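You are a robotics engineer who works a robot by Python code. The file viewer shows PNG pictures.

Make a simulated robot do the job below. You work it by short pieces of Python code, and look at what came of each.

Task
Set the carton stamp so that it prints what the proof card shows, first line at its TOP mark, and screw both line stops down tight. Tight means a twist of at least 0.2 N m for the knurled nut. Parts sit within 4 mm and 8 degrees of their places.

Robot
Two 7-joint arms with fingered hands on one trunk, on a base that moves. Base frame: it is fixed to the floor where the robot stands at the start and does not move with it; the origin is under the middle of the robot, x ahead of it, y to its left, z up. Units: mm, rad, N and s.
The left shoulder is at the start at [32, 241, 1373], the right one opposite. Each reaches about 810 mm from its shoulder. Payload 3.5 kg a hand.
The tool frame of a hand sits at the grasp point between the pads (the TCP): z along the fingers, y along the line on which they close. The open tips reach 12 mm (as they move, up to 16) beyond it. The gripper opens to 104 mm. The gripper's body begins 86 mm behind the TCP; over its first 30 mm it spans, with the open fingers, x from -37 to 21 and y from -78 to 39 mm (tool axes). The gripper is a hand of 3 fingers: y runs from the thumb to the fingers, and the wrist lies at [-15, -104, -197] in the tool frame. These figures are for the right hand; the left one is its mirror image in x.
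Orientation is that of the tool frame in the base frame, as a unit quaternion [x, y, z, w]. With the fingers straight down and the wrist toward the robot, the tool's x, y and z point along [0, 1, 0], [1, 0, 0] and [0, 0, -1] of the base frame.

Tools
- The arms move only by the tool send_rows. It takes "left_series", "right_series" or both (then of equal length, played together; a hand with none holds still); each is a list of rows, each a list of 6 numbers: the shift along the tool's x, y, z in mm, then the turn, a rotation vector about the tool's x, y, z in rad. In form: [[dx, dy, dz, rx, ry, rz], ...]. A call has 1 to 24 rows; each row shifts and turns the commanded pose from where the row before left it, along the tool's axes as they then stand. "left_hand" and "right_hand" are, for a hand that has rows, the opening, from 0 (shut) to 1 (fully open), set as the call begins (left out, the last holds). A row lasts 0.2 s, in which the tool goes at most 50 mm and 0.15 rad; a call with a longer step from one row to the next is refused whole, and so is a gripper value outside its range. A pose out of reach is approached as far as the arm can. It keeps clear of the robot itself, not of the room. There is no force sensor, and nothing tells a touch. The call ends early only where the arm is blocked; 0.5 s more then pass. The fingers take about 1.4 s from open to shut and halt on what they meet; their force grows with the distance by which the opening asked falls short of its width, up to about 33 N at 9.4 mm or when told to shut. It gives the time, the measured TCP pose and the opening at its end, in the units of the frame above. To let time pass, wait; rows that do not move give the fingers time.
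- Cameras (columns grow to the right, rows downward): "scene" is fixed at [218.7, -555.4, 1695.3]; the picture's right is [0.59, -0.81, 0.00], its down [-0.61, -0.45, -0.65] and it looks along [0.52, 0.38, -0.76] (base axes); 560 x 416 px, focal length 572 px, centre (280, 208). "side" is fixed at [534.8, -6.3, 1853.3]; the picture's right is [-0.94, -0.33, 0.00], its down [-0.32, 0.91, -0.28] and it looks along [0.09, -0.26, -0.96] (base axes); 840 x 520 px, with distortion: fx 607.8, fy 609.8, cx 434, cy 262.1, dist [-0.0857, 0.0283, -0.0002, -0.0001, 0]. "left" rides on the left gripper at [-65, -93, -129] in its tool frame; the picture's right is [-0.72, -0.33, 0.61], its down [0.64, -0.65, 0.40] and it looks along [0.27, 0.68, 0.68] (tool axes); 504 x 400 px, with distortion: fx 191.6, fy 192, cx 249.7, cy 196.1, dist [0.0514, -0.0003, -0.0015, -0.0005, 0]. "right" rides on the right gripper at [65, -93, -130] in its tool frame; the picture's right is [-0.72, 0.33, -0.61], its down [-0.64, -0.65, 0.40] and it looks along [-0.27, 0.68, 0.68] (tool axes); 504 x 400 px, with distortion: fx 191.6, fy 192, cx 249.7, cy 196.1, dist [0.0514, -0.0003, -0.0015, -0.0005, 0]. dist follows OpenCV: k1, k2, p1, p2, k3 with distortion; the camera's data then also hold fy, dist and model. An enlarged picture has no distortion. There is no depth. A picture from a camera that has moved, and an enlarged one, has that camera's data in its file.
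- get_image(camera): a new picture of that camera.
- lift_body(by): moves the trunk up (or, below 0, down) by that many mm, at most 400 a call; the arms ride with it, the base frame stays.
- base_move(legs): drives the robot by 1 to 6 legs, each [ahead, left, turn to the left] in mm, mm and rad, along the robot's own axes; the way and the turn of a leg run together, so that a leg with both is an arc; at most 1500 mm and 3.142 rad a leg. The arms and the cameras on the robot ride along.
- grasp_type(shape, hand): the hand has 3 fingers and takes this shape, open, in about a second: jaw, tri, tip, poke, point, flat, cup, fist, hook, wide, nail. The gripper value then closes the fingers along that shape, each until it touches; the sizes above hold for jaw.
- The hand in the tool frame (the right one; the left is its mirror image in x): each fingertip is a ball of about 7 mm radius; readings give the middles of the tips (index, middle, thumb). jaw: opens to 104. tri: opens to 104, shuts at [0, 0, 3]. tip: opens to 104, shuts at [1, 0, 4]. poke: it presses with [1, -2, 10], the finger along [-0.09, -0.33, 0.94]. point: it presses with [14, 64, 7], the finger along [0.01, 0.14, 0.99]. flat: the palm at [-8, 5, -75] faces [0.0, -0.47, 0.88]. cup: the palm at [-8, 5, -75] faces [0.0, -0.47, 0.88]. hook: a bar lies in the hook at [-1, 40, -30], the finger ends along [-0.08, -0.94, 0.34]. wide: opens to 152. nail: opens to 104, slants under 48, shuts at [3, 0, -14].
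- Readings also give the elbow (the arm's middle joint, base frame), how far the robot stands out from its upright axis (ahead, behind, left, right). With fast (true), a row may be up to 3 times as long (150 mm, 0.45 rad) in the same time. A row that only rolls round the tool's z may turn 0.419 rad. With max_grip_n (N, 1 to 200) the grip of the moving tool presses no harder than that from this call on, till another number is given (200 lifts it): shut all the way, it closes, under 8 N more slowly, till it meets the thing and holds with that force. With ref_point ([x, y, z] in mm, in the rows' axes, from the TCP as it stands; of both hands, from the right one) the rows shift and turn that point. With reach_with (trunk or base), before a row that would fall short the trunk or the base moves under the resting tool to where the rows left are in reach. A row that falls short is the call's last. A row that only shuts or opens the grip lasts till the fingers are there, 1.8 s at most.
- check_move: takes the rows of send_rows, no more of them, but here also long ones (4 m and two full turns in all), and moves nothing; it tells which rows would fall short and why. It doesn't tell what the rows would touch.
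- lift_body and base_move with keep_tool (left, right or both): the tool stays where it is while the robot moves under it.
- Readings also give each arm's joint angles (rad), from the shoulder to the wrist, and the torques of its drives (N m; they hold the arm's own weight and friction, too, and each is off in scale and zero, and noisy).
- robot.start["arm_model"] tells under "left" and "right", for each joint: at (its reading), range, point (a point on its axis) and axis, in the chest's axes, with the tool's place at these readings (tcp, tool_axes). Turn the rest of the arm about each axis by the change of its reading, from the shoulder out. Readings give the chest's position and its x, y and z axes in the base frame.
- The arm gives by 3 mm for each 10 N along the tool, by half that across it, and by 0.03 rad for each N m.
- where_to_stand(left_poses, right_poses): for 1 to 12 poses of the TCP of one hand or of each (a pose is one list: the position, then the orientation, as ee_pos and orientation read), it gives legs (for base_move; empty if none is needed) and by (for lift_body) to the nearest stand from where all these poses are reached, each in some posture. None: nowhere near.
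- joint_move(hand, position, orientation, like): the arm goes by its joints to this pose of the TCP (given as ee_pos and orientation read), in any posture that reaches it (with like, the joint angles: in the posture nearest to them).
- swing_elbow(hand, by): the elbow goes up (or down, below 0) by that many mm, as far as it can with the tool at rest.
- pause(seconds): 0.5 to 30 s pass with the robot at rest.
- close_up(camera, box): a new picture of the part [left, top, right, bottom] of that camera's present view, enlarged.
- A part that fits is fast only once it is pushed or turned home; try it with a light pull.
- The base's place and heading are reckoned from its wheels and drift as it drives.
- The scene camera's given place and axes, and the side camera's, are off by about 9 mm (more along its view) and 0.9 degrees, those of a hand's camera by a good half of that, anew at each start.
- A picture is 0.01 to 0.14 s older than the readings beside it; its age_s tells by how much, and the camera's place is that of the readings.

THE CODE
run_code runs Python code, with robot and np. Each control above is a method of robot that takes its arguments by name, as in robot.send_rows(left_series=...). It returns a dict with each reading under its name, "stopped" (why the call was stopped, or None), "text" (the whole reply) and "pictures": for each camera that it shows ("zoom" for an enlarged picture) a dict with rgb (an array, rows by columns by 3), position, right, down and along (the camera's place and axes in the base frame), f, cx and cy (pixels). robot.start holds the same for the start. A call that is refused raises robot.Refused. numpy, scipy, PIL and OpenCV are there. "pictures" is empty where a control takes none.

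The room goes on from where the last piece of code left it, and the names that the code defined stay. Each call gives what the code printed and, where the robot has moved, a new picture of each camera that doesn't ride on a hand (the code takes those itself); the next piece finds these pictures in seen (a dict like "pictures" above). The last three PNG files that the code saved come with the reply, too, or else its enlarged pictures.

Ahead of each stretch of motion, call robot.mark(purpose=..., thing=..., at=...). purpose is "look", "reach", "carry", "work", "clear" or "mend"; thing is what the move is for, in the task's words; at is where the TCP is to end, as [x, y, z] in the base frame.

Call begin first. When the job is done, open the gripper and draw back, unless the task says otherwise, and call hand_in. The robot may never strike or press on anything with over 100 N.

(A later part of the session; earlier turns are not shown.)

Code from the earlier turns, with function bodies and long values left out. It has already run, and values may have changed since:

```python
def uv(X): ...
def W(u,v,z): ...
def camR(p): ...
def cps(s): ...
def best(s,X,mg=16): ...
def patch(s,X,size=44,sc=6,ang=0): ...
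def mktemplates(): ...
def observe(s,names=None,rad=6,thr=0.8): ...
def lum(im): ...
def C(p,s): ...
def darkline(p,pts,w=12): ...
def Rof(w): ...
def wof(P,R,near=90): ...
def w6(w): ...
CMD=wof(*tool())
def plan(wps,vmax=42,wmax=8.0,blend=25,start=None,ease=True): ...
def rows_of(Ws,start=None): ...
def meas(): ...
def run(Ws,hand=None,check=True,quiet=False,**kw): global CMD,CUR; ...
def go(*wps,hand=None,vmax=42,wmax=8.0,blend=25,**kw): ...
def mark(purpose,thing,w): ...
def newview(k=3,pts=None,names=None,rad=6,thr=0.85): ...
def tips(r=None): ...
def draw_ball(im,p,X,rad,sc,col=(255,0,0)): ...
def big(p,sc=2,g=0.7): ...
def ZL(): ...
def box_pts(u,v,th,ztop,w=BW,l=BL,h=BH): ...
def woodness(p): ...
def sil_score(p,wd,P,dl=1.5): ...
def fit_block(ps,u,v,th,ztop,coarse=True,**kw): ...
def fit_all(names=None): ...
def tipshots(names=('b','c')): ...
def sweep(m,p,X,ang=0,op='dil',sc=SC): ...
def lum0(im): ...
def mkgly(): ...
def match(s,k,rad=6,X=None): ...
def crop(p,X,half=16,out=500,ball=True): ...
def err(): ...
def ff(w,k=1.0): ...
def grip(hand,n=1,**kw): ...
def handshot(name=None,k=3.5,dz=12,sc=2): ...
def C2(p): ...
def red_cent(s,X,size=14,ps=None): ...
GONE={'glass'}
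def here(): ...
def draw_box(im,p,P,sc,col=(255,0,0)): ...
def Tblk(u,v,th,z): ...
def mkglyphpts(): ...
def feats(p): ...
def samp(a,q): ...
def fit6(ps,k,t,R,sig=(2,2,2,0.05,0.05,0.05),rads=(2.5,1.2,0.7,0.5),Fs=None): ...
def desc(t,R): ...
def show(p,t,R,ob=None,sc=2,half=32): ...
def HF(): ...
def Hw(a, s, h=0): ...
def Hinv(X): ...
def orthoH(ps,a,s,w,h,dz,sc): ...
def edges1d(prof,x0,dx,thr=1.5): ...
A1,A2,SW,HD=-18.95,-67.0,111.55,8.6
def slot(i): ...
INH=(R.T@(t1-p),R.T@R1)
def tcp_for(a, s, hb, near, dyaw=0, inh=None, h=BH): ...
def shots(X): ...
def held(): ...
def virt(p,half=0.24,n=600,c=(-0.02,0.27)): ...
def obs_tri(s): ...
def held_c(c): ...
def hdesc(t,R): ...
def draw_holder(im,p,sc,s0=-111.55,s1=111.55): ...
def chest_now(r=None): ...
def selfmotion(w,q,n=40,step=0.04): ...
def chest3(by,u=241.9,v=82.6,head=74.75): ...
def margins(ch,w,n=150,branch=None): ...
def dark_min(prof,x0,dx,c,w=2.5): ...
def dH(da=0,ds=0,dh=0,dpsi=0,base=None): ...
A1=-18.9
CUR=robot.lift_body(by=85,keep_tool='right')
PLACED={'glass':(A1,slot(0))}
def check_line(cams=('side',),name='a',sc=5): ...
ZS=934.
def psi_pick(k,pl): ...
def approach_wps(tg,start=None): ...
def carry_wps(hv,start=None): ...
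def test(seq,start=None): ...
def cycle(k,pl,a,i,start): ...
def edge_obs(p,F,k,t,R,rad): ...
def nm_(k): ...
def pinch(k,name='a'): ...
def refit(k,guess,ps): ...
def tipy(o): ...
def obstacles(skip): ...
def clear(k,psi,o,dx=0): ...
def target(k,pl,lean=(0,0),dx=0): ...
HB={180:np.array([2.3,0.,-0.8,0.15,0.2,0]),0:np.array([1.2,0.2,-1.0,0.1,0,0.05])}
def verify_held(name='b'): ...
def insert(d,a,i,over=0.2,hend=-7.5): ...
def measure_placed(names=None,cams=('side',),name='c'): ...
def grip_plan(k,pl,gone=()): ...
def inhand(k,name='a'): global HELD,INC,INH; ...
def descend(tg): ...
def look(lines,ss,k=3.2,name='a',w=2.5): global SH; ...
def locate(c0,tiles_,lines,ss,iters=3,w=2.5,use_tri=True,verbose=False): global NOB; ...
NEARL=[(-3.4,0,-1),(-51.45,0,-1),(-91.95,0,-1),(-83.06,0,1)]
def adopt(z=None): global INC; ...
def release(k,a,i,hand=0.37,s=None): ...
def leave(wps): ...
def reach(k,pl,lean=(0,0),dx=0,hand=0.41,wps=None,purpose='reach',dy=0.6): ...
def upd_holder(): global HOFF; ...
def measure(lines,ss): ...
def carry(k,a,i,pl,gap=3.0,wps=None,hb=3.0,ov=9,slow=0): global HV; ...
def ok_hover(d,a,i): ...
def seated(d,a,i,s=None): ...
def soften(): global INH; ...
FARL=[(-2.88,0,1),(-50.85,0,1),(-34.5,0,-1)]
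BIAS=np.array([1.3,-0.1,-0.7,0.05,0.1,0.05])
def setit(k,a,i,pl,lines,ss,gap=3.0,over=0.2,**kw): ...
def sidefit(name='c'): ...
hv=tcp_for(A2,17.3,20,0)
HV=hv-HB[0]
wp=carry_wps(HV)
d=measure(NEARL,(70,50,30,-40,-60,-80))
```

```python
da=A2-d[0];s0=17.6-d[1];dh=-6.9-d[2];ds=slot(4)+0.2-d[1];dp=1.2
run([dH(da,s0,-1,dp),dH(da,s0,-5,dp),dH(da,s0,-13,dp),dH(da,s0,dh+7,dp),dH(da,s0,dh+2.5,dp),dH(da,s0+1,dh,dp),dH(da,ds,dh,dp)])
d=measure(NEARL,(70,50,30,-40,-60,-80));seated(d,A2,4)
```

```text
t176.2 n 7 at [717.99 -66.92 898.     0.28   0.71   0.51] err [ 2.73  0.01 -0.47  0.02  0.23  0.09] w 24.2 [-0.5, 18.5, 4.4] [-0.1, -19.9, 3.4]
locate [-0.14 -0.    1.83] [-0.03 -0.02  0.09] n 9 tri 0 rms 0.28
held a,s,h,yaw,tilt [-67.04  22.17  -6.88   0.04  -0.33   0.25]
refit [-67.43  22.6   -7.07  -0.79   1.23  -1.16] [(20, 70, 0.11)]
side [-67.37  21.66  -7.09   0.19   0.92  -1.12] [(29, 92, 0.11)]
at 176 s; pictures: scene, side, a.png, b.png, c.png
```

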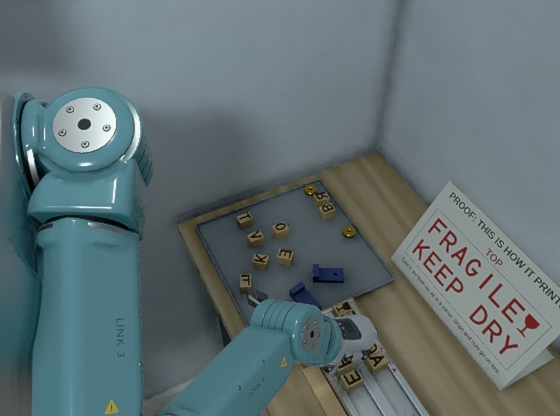

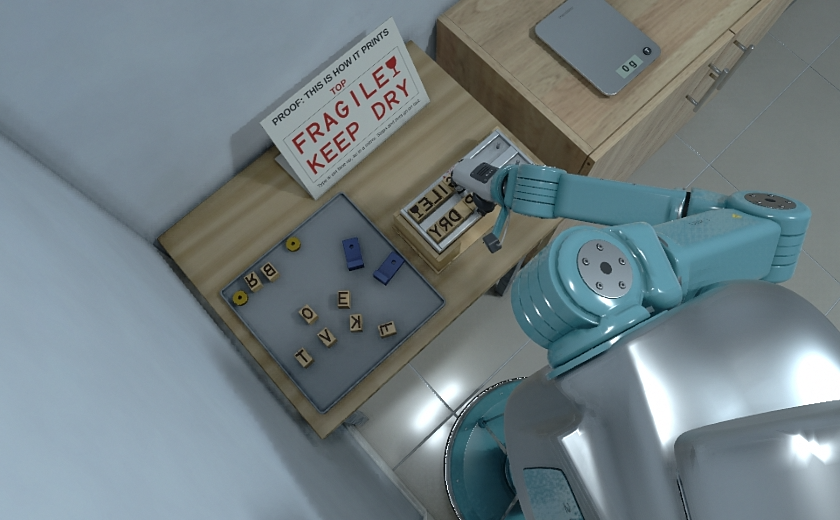

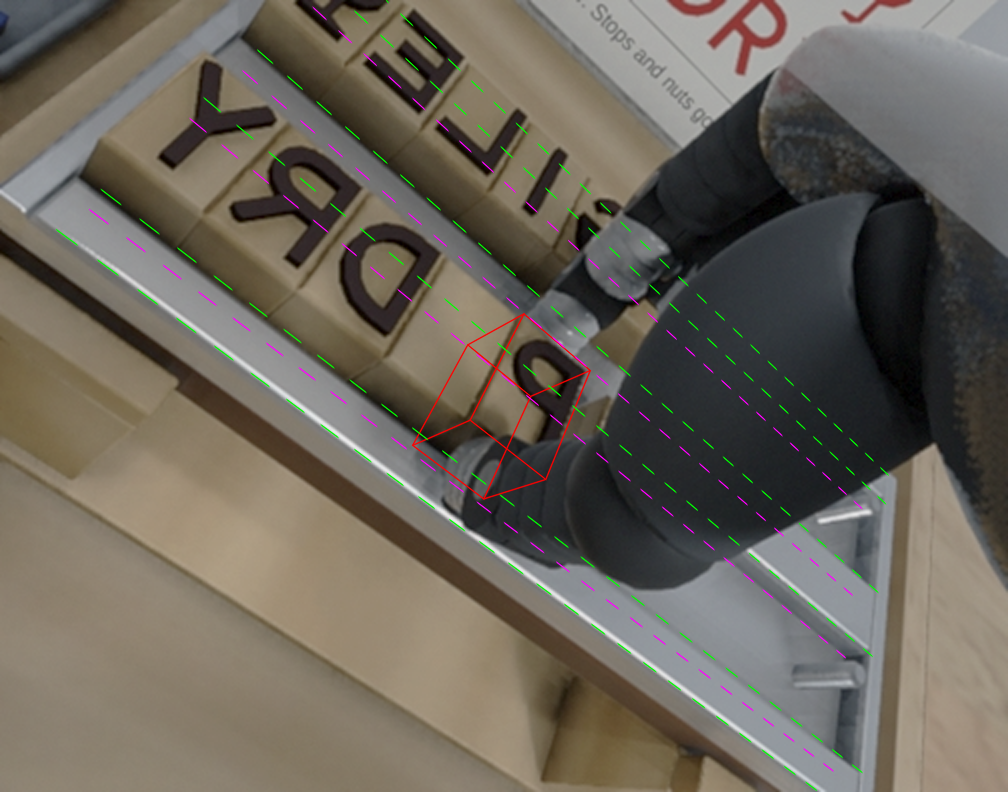

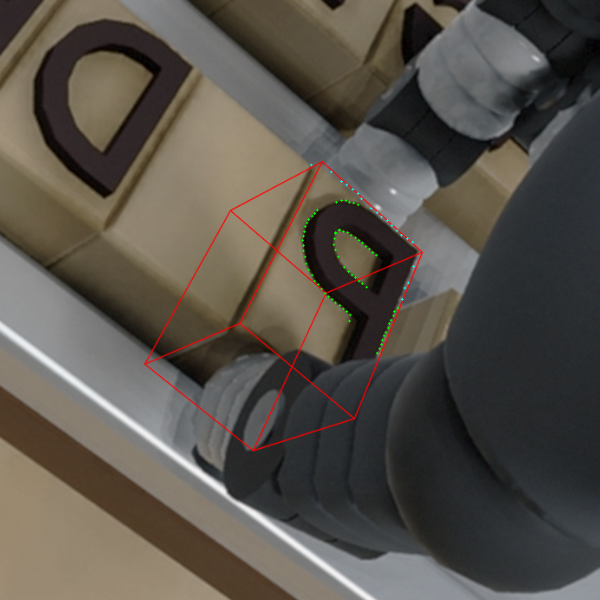

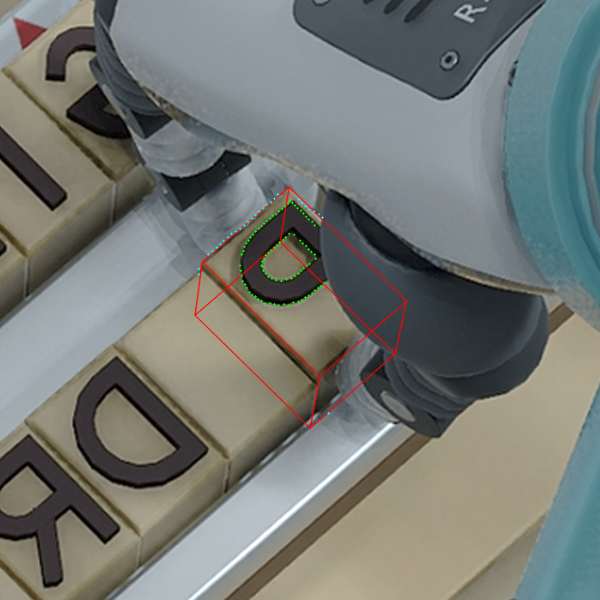

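```python
release('P',A2,4,hand=0.32);OPEN=0.32
tg=target('Ra',180,(0,-10));print(tg,'camera',uv(W(*tg[:3])+Rof(tg)@[65,-93,-130]),'wrist',uv(W(*tg[:3])+Rof(tg)@[-15,-104,-197]))
reach('Ra',180,lean=(0,-10),hand=0.41);print(CUR['right_joint angles']);pinch('Ra')
soften();print(tcp_for(A1,slot(6)-12,3,180),test(carry_wps(tcp_for(A1,slot(6)-12,3,180))+[tcp_for(A1,slot(6),-8,180)]))
```

```text
t177.7 n 1 at [717.85 -66.65 898.1    0.28   0.71   0.51] err [ 2.59  0.28 -0.37  0.02  0.23  0.09] w 31.8 [0.4, 24.6, 4.1] [-0.7, -23.2, 2.9]
[884.56 295.19 824.5   -7.02   0.   -10.  ] camera [800.2  347.35 965.71] wrist [ 779.5   258.84 1018.13]
t181.5 n 11 at [883.16 295.27 848.5   -6.91  -0.19  -9.77] err [-0.09 -0.02 -0.7   0.17 -0.09  0.28] w 42.6 [0.0, 29.1, 3.9] [-0.1, -29.9, 3.2]
t182.6 n 4 at [885.72 294.7  825.2   -6.91  -0.19  -9.77] err [ 2.05 -0.57 -0.    0.17 -0.09  0.28] w 42.4 [0.0, 29.1, 3.9] [-0.1, -29.9, 3.2]
[0.016, 0.377, 0.375, 1.485, -0.136, -1.159, 1.203]
t184.1 n 1 at [885.59 294.74 825.2   -6.91  -0.19  -9.77] err [ 1.91 -0.53 -0.    0.17 -0.09  0.28] w 22.6 [0.0, 18.1, 4.1] [0.0, -19.5, 3.1]
in hand [2.96 0.75 4.92] yc 0.1 pose [886.26 297.88 820.89 174.26   0.52  -0.71] map [883.96 296.91 172.98] [(68, 122, 0.08)]
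[ 766.15 -115.51  909.11  179.56   -0.67    9.47] ok
at 184 s; pictures: scene, side, a.png
```

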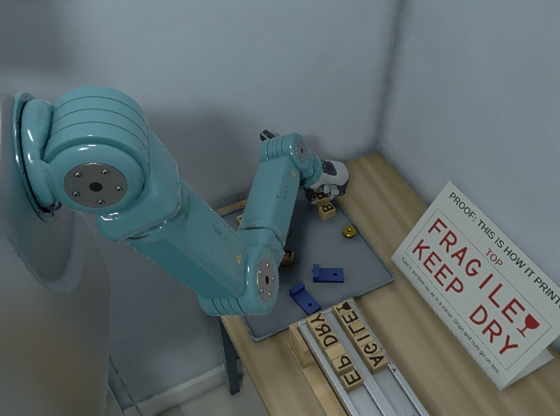

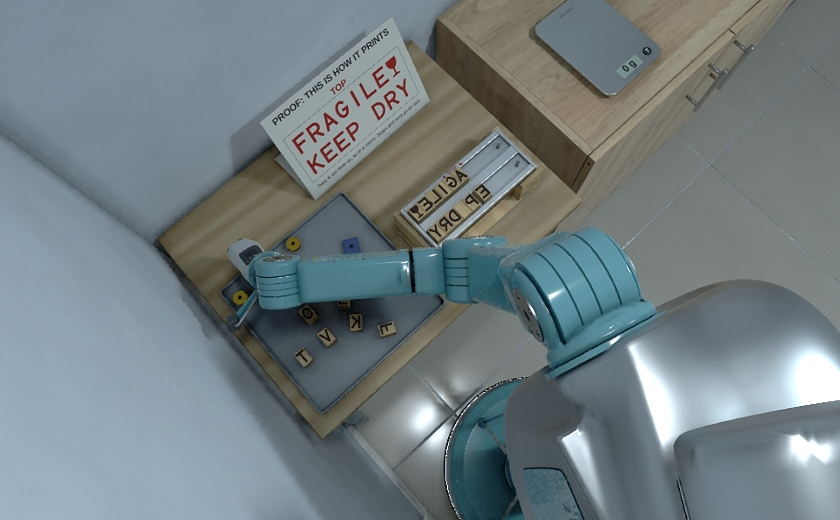

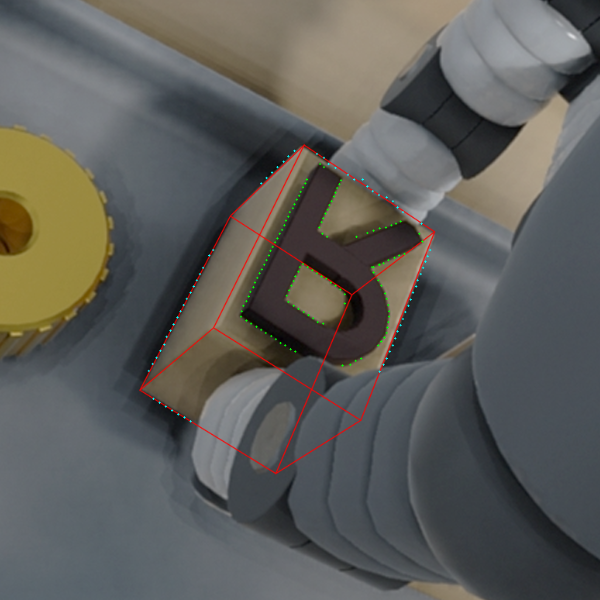

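```python
hv=tcp_for(A1,slot(6)-3,3,180);HV=hv-HB[180];mark('carry','R type',tcp_for(A1,slot(6),-HD,180))
top=dH(0,-5,0,base=HV);top[2]=ZS+2;c=CMD.copy();up=c+[0,0,32,0,0,0]
m=up+(top-up)*0.52;m[2]=ZS+2
P=plan([m,top],wmax=8.45,blend=25,start=up,ease=False);P=np.vstack([up,P]);print(len(P))
run(P)
run([dH(0,-4,21,base=HV),dH(0,-2,9,base=HV),HV]);print(CUR['right_joint angles'])
SSx=(-45,-55,-65,-78)
d=measure(FARL,SSx);ok_hover(d,A1,6)
insert(d,A1,6,hend=-7.4)
d=measure(FARL,SSx);seated(d,A1,6)
```

```text
24
t189.6 n 24 at [ 766.46 -108.9   935.4   179.63   -0.73    9.17] err [ 1.47  0.98 -0.6   0.22 -0.05 -0.3 ] w 22.0 [0.0, 18.1, 4.1] [0.0, -19.5, 3.1]
t190.7 n 3 at [ 766.75 -105.36  909.9   179.63   -0.61    9.36] err [ 1.82 -0.48  0.06  0.22  0.07 -0.1 ] w 22.0 [0.0, 18.1, 4.1] [0.0, -19.5, 3.1]
[-1.098, 0.726, 0.894, 1.529, 1.487, -1.798, -2.513]
locate [-0.65 -0.    0.6 ] [-0.    0.02  0.  ] n 12 tri 0 rms 0.02
held a,s,h,yaw,tilt [-18.14 -19.4    3.32   0.11  -0.27   0.11]
refit [-17.87 -19.09   3.09  -0.37  -0.38   0.08] [(72, 111, 0.06)]
t192.0 n 5 at [ 765.57 -104.62  897.5   179.63   -0.61    9.36] err [ 1.68 -0.57 -1.85  0.22  0.07 -0.1 ] w 21.9 [0.0, 18.1, 4.1] [0.0, -19.5, 3.1]
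locate [-0.72  0.81  1.23] [ 0.01  0.02 -0.  ] n 13 tri 1 rms 0.04
held a,s,h,yaw,tilt [-19.65 -19.33  -7.43  -0.47  -0.39  -0.02]
refit [-19.68 -19.27  -7.55  -0.31  -0.76  -0.16] [(49, 112, 0.07)]
at 192 s; pictures: scene, side, a.png, b.png
```

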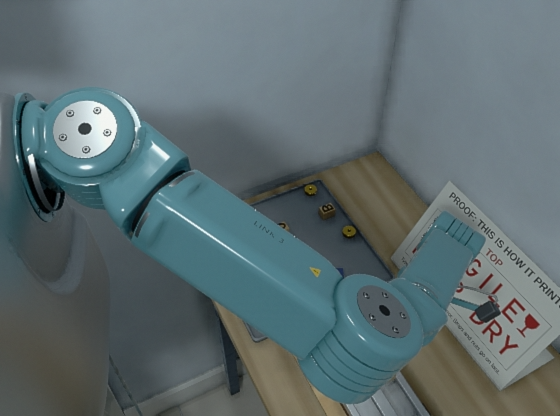

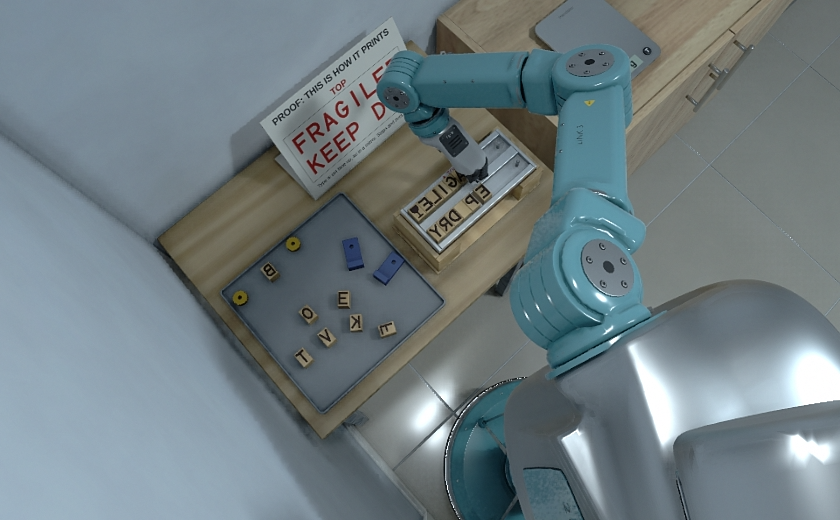

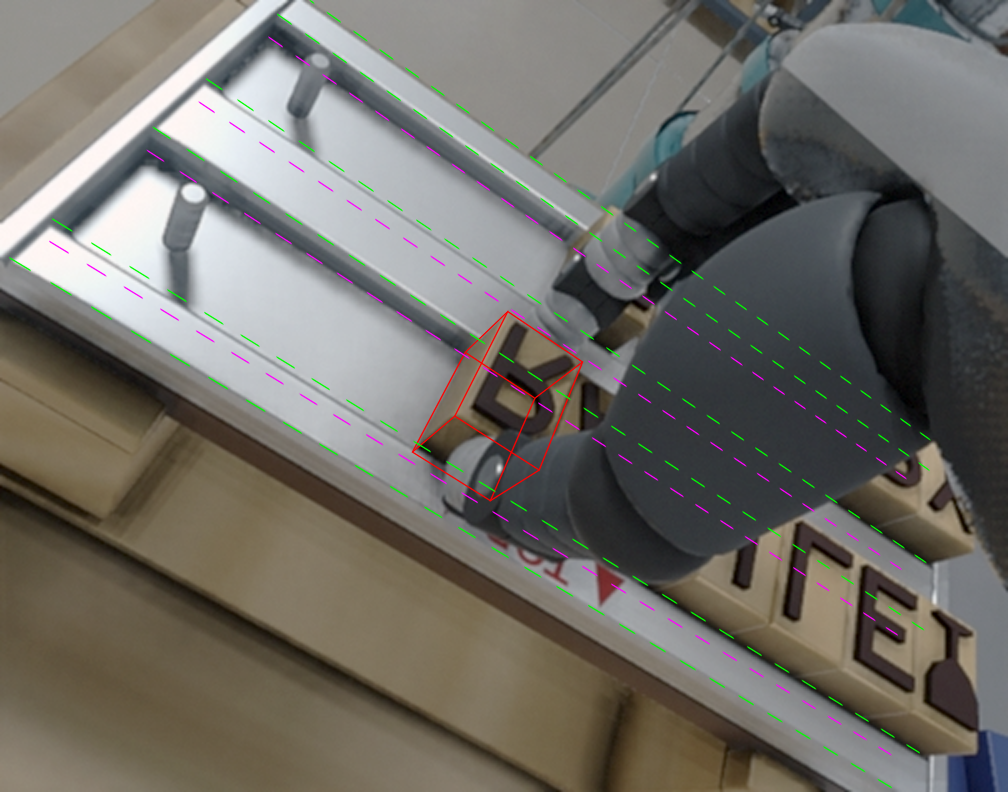

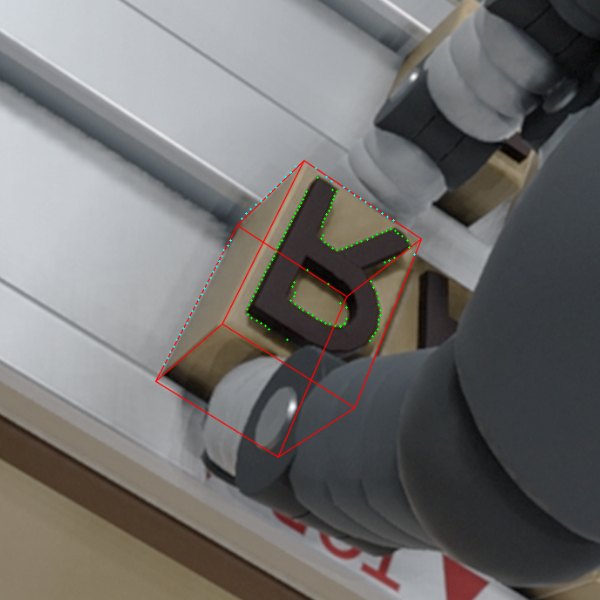

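```python
release('Ra',A1,6,hand=0.32);OPEN=0.32
print(grip_plan('E2',0))
reach('E2',0,hand=0.40,dx=-1);print(CUR['right_joint angles']);pinch('E2')
upd_holder();measure_placed()
```

```text
t193.5 n 1 at [ 765.44 -104.58  897.7   179.63   -0.61    9.36] err [ 1.55 -0.53 -1.65  0.22  0.07 -0.1 ] w 32.9 [0.1, 24.1, 3.8] [-0.8, -24.8, 2.9]
(np.float64(0.41), -3, np.float64(0.5), array([ 8. ,  6. ,  7.2, 17.7]))
t196.8 n 9 at [751.55 198.73 849.5  138.68  -0.09  -0.07] err [ 0.73  0.57  0.14 -0.17  0.01 -0.02] w 40.1 [0.0, 28.2, 3.7] [0.2, -27.8, 3.5]
t197.9 n 4 at [752.29 197.76 823.6  138.9   -0.02  -0.16] err [ 1.29 -0.2  -1.51  0.06  0.08 -0.11] w 40.1 [0.0, 28.2, 3.7] [0.2, -27.8, 3.5]
[-0.374, 0.726, 0.377, 1.45, 1.496, -1.326, -1.663]
t199.4 n 1 at [752.21 197.49 823.6  138.9   -0.09  -0.07] err [ 1.2  -0.47 -1.51  0.06  0.01 -0.02] w 22.7 [1.0, 18.1, 3.4] [-0.4, -20.6, 3.3]
in hand [ 0.05 -0.22  2.46] yc -0.4 pose [752.18 197.32 820.83 140.49   0.22   0.08] map [751.92 196.91 138.9 ] [(60, 72, 0.09)]
Traceback (most recent call last):
  File "code88", line 5, in <module>
    upd_holder();measure_placed()
    ~~~~~~~~~~^^
  File "code67", line 12, in upd_holder
    ob=np.array(ob);x=least_squares(lambda x:np.r_[x[0]-x[1]*ob[:,0]-ob[:,1],x[1]*10],[0,0],loss='soft_l1',f_scale=0.1).x
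                      ~~~~~~~~~~~~~^^^^^^^^^^^^^^^^^^^^^^^^^^^^^^^^^^^^^^^^^^^^^^^^^^^^^^^^^^^^^^^^^^^^^^^^^^^^^^^^^^^^
  File "code67", line 12, in <lambda>
    ob=np.array(ob);x=least_squares(lambda x:np.r_[x[0]-x[1]*ob[:,0]-ob[:,1],x[1]*10],[0,0],loss='soft_l1',f_scale=0.1).x
                                                             ~~^^^^^
IndexError: too many indices for array: array is 1-dimensional, but 2 were indexed
at 199 s; pictures: scene, side, a.png
```

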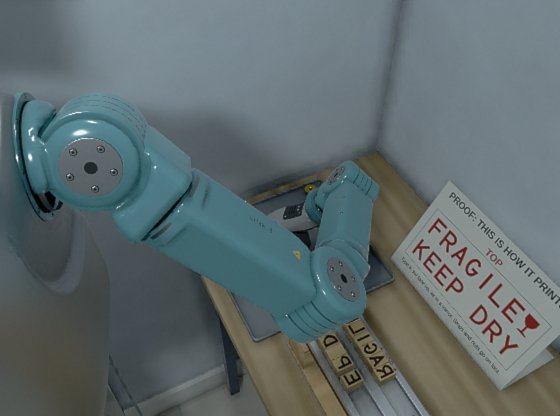

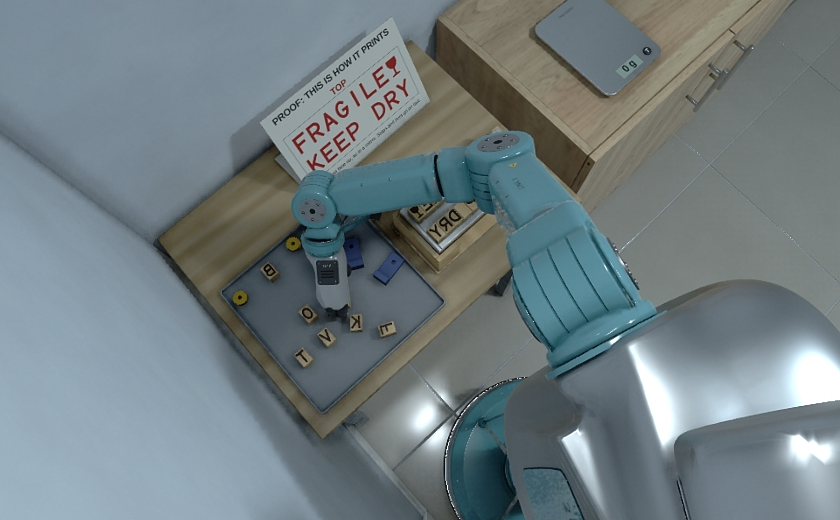

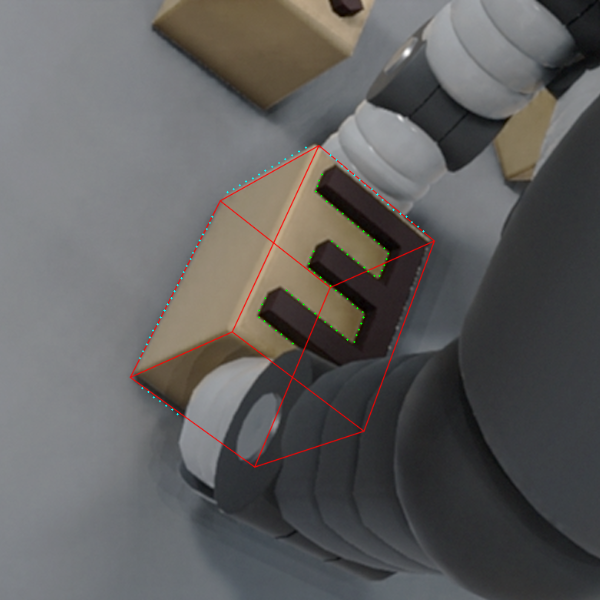

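```python
def insert(d,a,i,over=0.2,hend=-7.5):
    da=a-d[0];dh=hend-d[2];ds=slot(i)+over-d[1];dp=-d[3] if abs(d[3])>0.5 else 0
    s0=np.clip(ds-2.5,-3,1.0) if ds<6 else 0
    rows=[dH(da,s0,-0.5,dp)]+([dH(da,s0,-1.5,dp)] if abs(da)>1.2 else [])+[dH(da,s0,dh*0.45,dp),dH(da,s0,dh*0.85,dp),dH(da,s0+min(1,(ds-s0)*0.3),dh,dp)]
    n=max(1,int(np.ceil((ds-s0-1)/3.2)));rows+=[dH(da,x,dh,dp) for x in np.linspace(s0+1,ds,n+1)[1:]]
    run(rows)
soften();print(test(carry_wps(tcp_for(A2,slot(6)-21,3,0))+[tcp_for(A2,slot(6),-8,0)]))
d=setit('E2',A2,6,0,NEARL,(40,20,0,-70,-85),gap=12.5,ov=6)
```

```text
ok
t204.3 n 22 at [ 719.46 -120.47  907.2    -0.55    0.     -0.  ] err [ 2.09 -0.8   0.4   0.43 -0.04 -0.1 ] w 22.9 [1.0, 18.1, 3.4] [1.8, -20.4, 3.0]
[-1.131, -0.278, 1.025, 2.19, 0.602, -0.707, 0.436] [ 353. -187. 1193.]
locate [-0.62 -0.    0.75] [-0.02 -0.02  0.06] n 7 tri 0 rms 0.32
held a,s,h,yaw,tilt [-67.1  -30.76   2.96   0.34  -0.11  -0.46]
refit [-66.3  -30.49   2.65  -0.2   -2.24  -0.39] [(31, 58, 0.07)]
side [-66.46 -28.68   2.66  -0.23  -1.74  -1.36] [(49, 96, 0.08)]
Traceback (most recent call last):
  File "code89", line 9, in <module>
    d=setit('E2',A2,6,0,NEARL,(40,20,0,-70,-85),gap=12.5,ov=6)
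  File "code80", line 4, in setit
    d=measure(lines,ss);ok_hover(d,a,i)
  File "code68", line 13, in measure
    if np.abs(ds-d)[:2].max()>1.8:raise RuntimeError('cameras disagree')
                                  ^^^^^^^^^^^^^^^^^^^^^^^^^^^^^^^^^^^^^^
RuntimeError: cameras disagree
at 204 s; pictures: scene, side, a.png, b.png, c.png
```

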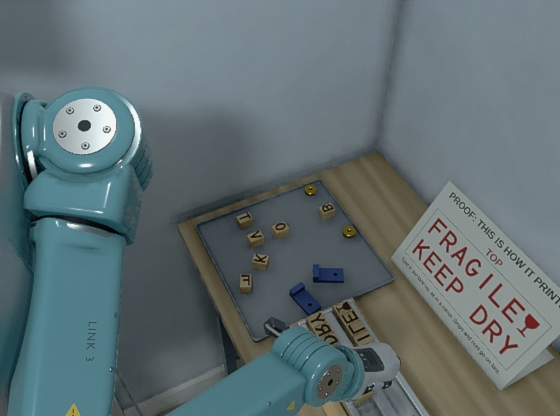

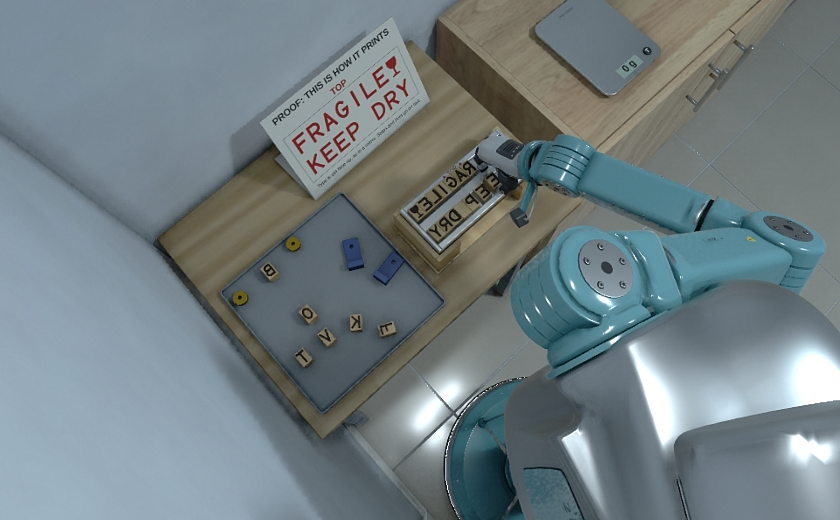

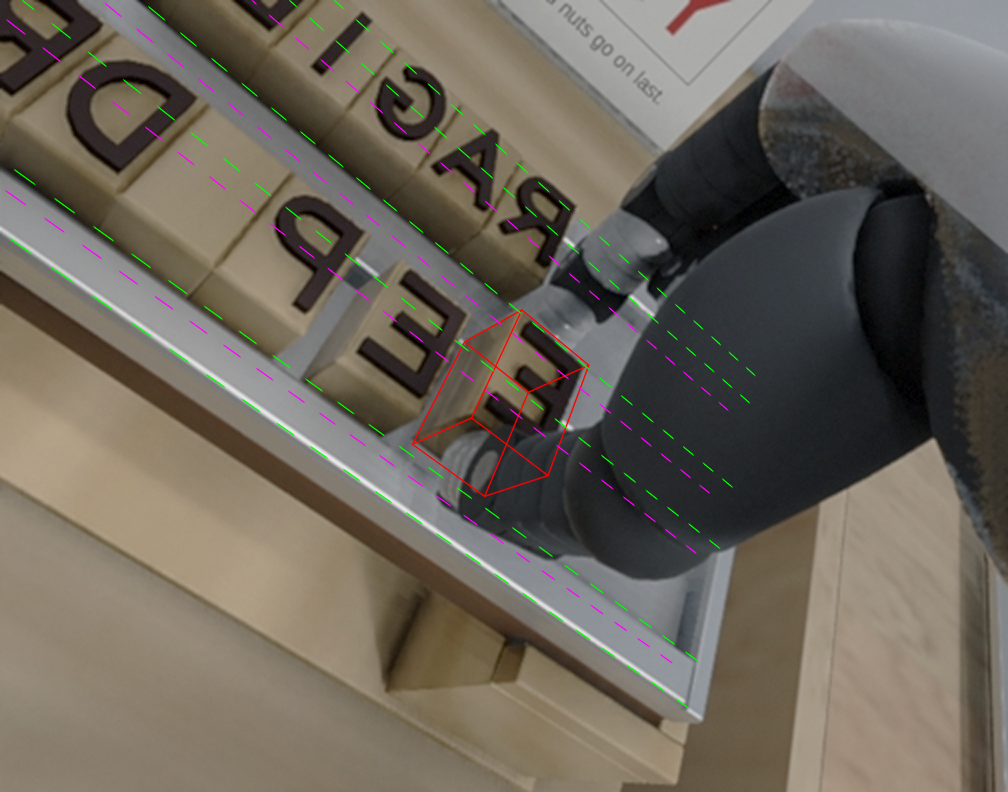

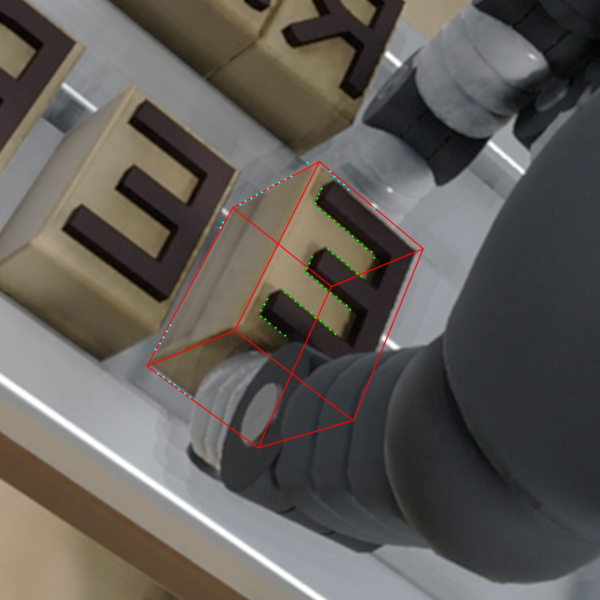

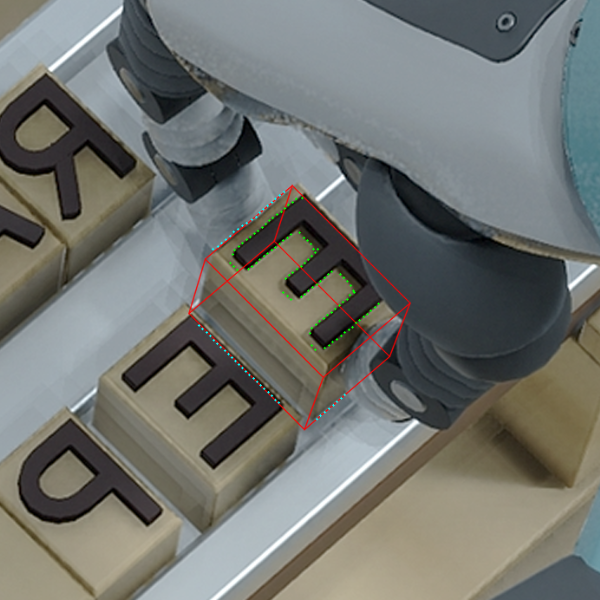

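```python
import inspect
print(CMD, meas(), INH, OPEN, BIAS, HB)
```

```text
[ 717.36 -119.68  906.8    -0.98    0.04    0.1 ] [ 719.46 -120.47  907.2    -0.55    0.     -0.  ] (array([ 0.05, -0.22,  2.46]), array([[ 0.03,  1.  , -0.  ],
       [ 1.  , -0.03, -0.  ],
       [-0.  , -0.  , -1.  ]])) 0.32 [ 1.3  -0.1  -0.7   0.05  0.1   0.05] {180: array([ 1.11, -1.64, -0.73,  0.15,  0.  ,  0.  ]), 0: array([ 0.2 , -0.7 ,  0.4 ,  0.1 ,  0.  ,  0.05])}
at 204 s; pictures: none, as the robot has not moved
```

```python
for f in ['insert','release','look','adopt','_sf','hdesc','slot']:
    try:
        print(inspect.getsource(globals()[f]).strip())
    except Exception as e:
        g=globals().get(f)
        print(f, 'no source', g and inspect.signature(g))
print(HF(),PLACED,HELD,GONE)
```

```text
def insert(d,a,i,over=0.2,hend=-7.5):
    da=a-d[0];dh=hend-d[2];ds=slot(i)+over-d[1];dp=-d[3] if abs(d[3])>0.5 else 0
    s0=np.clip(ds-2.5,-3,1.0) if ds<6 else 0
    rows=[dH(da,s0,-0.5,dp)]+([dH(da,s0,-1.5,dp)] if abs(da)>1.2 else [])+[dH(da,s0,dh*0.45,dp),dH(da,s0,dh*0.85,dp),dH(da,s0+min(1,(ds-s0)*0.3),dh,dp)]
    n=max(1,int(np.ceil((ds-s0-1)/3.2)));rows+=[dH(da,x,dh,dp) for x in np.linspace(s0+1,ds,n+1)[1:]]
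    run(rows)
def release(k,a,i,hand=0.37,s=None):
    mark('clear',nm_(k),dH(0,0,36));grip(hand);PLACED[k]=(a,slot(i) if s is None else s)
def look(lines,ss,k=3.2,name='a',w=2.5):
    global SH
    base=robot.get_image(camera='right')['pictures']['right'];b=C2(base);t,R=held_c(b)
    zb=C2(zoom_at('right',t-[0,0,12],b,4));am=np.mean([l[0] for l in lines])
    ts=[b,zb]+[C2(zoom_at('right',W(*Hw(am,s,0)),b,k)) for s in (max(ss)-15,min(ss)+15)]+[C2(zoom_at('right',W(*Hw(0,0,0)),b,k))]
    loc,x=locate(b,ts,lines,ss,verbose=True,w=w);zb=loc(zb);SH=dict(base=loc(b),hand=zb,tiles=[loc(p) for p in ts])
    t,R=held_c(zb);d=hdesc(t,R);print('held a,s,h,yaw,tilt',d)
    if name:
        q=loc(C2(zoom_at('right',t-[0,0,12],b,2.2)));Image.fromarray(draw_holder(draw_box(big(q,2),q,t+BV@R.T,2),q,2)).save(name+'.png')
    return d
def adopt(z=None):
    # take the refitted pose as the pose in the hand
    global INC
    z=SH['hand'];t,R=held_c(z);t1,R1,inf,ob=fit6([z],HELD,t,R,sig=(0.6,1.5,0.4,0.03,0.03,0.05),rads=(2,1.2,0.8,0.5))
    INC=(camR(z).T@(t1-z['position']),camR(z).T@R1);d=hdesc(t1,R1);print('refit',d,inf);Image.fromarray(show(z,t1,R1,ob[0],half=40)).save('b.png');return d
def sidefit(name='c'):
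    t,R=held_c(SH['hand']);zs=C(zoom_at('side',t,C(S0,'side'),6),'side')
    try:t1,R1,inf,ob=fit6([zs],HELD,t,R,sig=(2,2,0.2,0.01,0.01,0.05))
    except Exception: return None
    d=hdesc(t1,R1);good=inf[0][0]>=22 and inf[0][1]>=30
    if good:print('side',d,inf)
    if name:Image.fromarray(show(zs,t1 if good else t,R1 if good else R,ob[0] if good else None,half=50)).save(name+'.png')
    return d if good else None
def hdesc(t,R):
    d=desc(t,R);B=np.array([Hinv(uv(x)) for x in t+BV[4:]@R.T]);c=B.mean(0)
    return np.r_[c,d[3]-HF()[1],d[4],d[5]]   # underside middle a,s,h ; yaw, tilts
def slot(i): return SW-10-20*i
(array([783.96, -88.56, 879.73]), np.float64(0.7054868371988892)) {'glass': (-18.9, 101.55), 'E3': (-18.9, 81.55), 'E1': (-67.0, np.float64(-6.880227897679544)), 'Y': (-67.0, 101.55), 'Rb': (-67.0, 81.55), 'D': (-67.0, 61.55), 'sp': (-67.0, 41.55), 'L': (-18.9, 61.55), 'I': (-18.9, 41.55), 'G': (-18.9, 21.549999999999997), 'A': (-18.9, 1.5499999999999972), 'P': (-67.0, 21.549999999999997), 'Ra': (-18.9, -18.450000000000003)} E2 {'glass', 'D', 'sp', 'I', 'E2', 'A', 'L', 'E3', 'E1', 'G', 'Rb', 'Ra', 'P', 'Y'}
at 204 s; pictures: none, as the robot has not moved
```

```python
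mark('carry',nm_('E2'),tcp_for(A2,slot(6),-HD,0))
d=np.array([-66.4,-30.3,2.65,0,0,0])
insert(d,A2,6,hend=-6.5)
d=look(NEARL,(40,20,0,-70,-85));d=adopt();ds=sidefit()
print(slot(6))
```

```text
t206.3 n 8 at [ 717.66 -109.1   897.8    -0.55    0.     -0.  ] err [ 1.05 -1.47  0.15  0.43 -0.04 -0.1 ] w 22.9 [1.0, 18.1, 3.4] [1.8, -20.4, 3.0]
locate [-0.39  0.   -0.09] [-0.01  0.    0.1 ] n 5 tri 0 rms 0.08
held a,s,h,yaw,tilt [-66.52 -17.88  -7.47  -0.19  -2.17  -0.44]
refit [-66.7  -17.19  -7.56  -0.2   -1.51  -1.85] [(27, 60, 0.09)]
side [-66.73 -18.75  -7.6   -0.24  -1.43  -2.05] [(33, 94, 0.07)]
-18.450000000000003
at 206 s; pictures: scene, side, a.png, b.png, c.png
```

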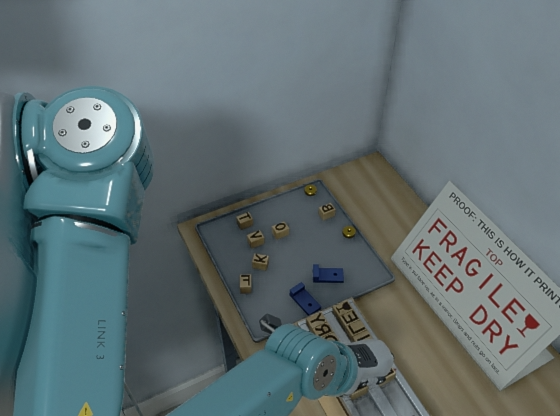

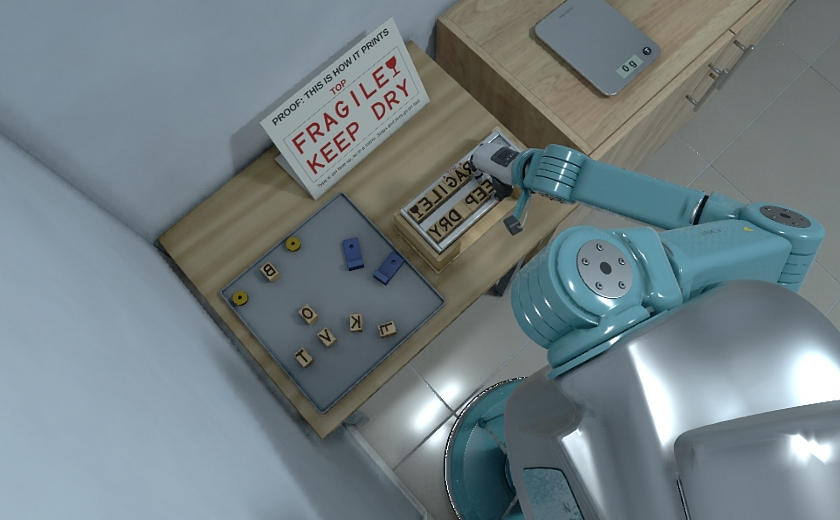

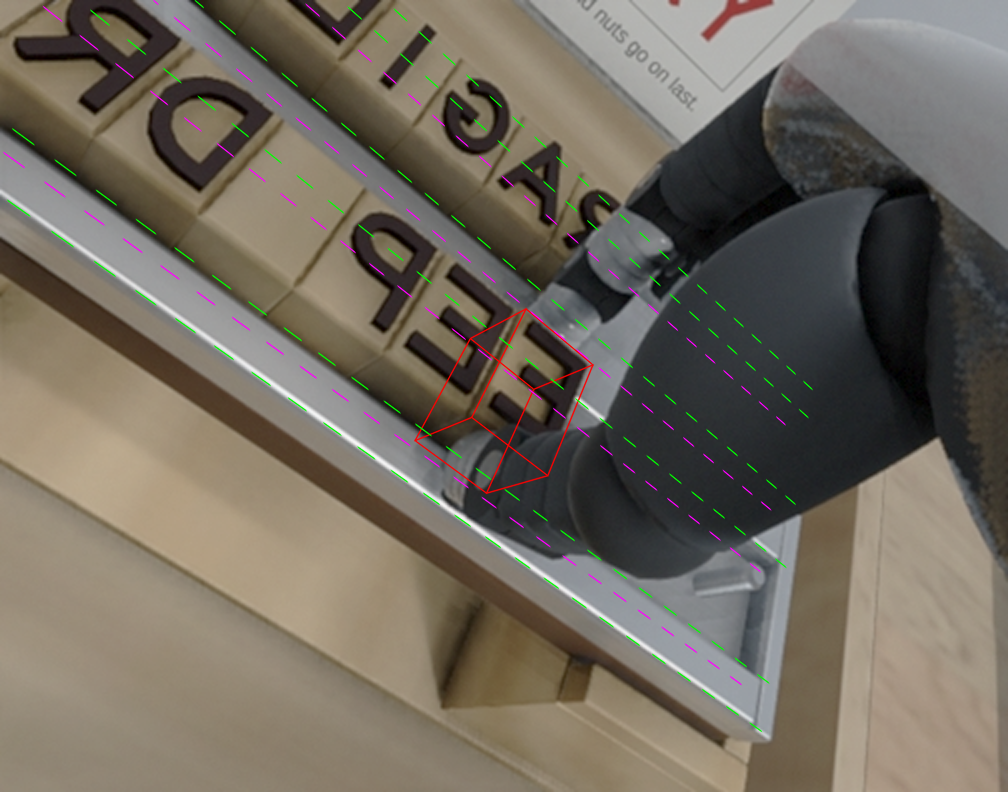

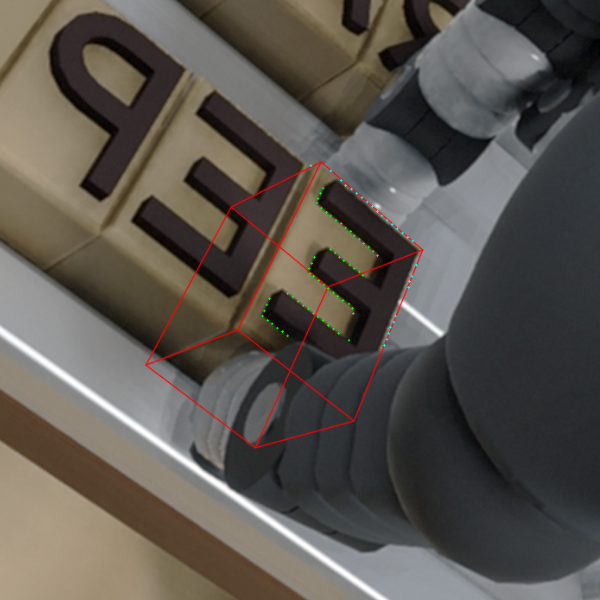

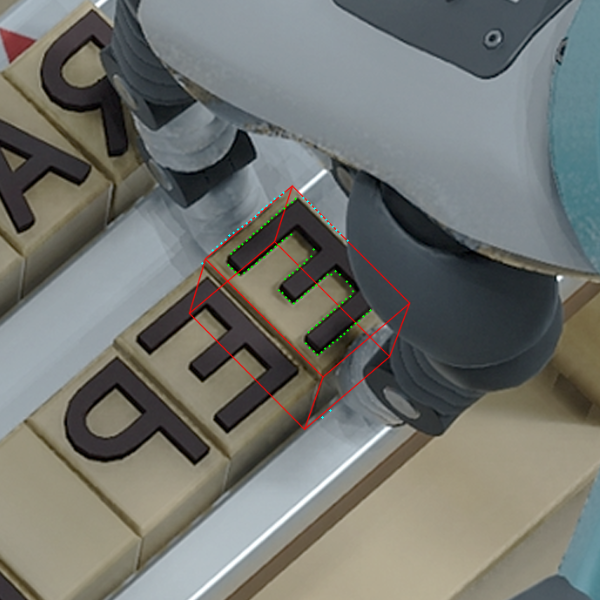

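```python
release('E2',A2,6,hand=0.32);OPEN=0.32;PLACED['E1']=(A2,slot(5))
print(grip_plan('F',0),psi_pick('F',0),target('F',0))
print(grip_plan('K',0,gone=('F',)),psi_pick('K',0),target('K',0))
print(CUR['right_joint angles'])
tF=target('F',0);s0=CMD+[0,0,36,0,0,0]
hF=w6((*Hw(A1,slot(7)-3,30),0.7))
print(test([s0]+approach_wps(tF,s0)+carry_wps(hF,tF)))
```

```text
t207.8 n 1 at [ 717.35 -108.93  897.8    -0.55    0.     -0.  ] err [ 0.73 -1.3   0.15  0.43 -0.04 -0.1 ] w 31.0 [1.1, 22.8, 4.1] [-0.1, -24.0, 2.7]
(np.float64(0.41), 0, np.float64(0.5), array([ 8. ,  6. ,  8.7, 63.9])) 66.24681943635912 [661.03 175.58 824.66  66.25   0.     0.  ]
(np.float64(0.41), 0, np.float64(0.5), array([ 8. ,  6. , 53.8, 25.9])) -37.8491878926086 [706.01 207.4  824.66 -37.85   0.     0.  ]
[-1.157, -0.241, 0.941, 2.196, 0.49, -0.681, 0.569]
ok
at 208 s; pictures: scene, side
```

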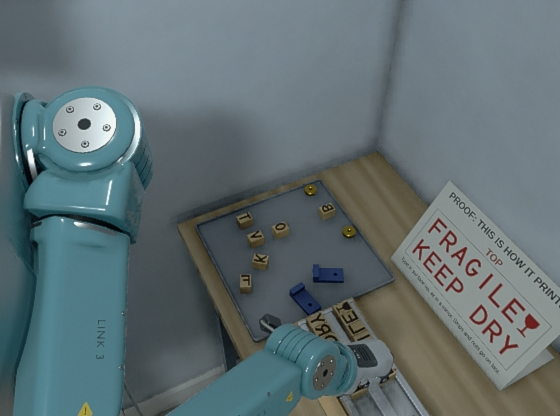

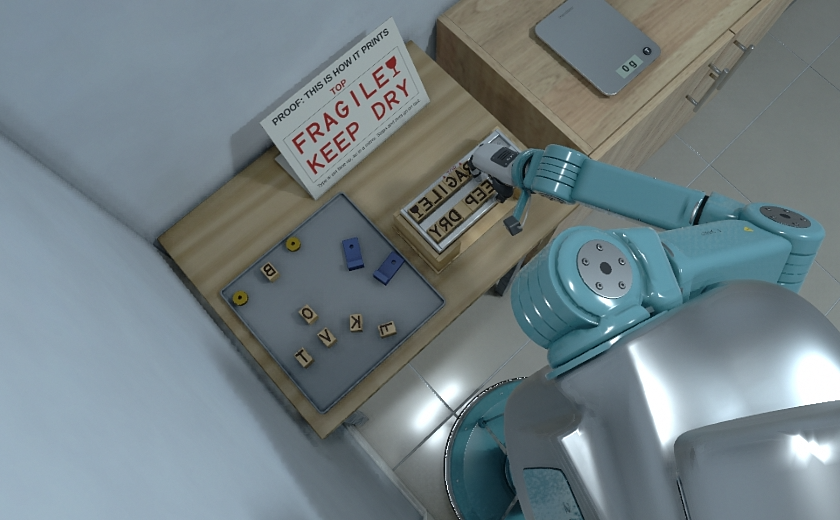

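```python
reach('F',0,hand=0.41,dy=0.5);OPEN=0.41
pinch('F')
```

```text
t211.4 n 10 at [660.25 174.51 848.7   66.52   0.11   0.  ] err [ 0.56 -1.08 -0.66  0.32  0.21  0.05] w 38.6 [-0.5, 27.7, 4.3] [-0.4, -28.8, 3.0]
t212.7 n 4 at [661.86 174.68 825.1   66.36   0.12  -0.11] err [ 1.94 -1.2  -0.25  0.17  0.22 -0.06] w 38.6 [-0.5, 27.7, 4.3] [-0.4, -28.8, 3.0]
t214.2 n 1 at [661.81 174.54 825.1   66.36   0.11   0.  ] err [ 1.9  -1.34 -0.25  0.17  0.21  0.05] w 23.8 [-0.4, 17.3, 3.8] [0.5, -20.5, 2.9]
in hand [-0.13  0.34  4.36] yc -0.8 pose [661.98 174.85 820.94  67.15   0.65  -0.67] map [660.79 175.03  66.25] [(61, 47, 0.07)]
at 214 s; pictures: scene, side, a.png
```

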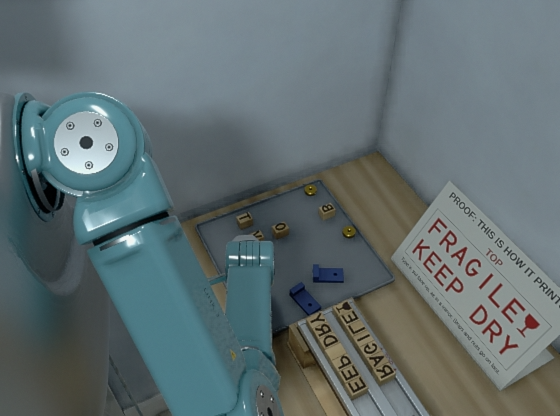

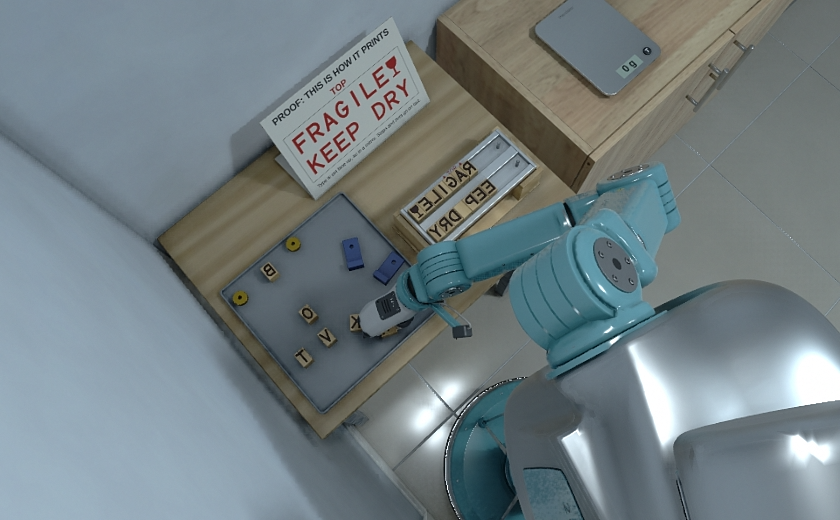

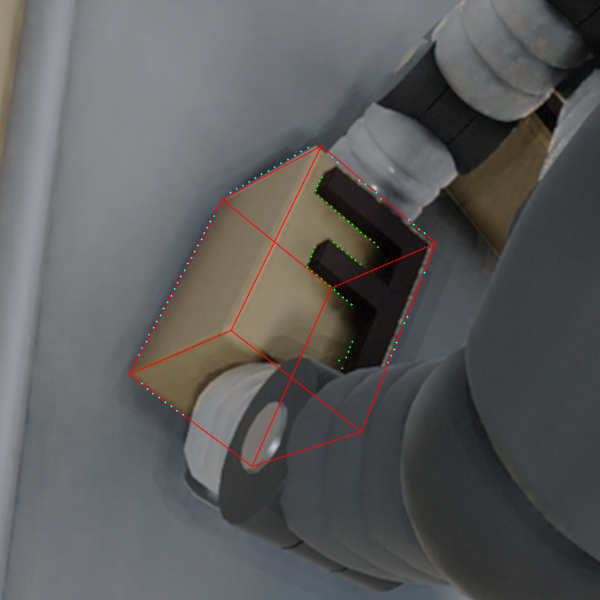

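```python
try: upd_holder()
except Exception as e: print('holder not tracked',e)
soften();carry('F',A1,7,0,gap=3.5)
d=look(NEARL,(40,20,0,-70,-85));d=adopt();ds=sidefit()
print(slot(7),A1)
```

```text
holder moved a -0.15 s 0.40 yaw 0.14 8 [np.float64(0.4000000000000057), np.float64(0.4000000000000057)]
t217.5 n 14 at [ 766.81 -128.93  908.      0.22    0.18    0.29] err [ 1.82  0.6  -0.69  0.26 -0.01  0.1 ] w 23.8 [-0.4, 17.3, 3.8] [0.5, -20.5, 2.9]
[-1.136, -0.099, 1.047, 2.075, 0.653, -0.717, 0.483] [ 404. -205. 1194.]
locate [-0.82  0.    0.97] [-0.01 -0.01  0.01] n 7 tri 0 rms 0.73
held a,s,h,yaw,tilt [-18.88 -40.19   2.59   0.14  -0.17  -0.59]
refit [-19.04 -39.57   2.64  -2.64   0.36  -0.76] [(27, 73, 0.11)]
side [-19.15 -40.28   2.63  -1.49  -0.18  -0.47] [(43, 79, 0.1)]
-38.45 -18.9
at 217 s; pictures: scene, side, a.png, b.png, c.png
```

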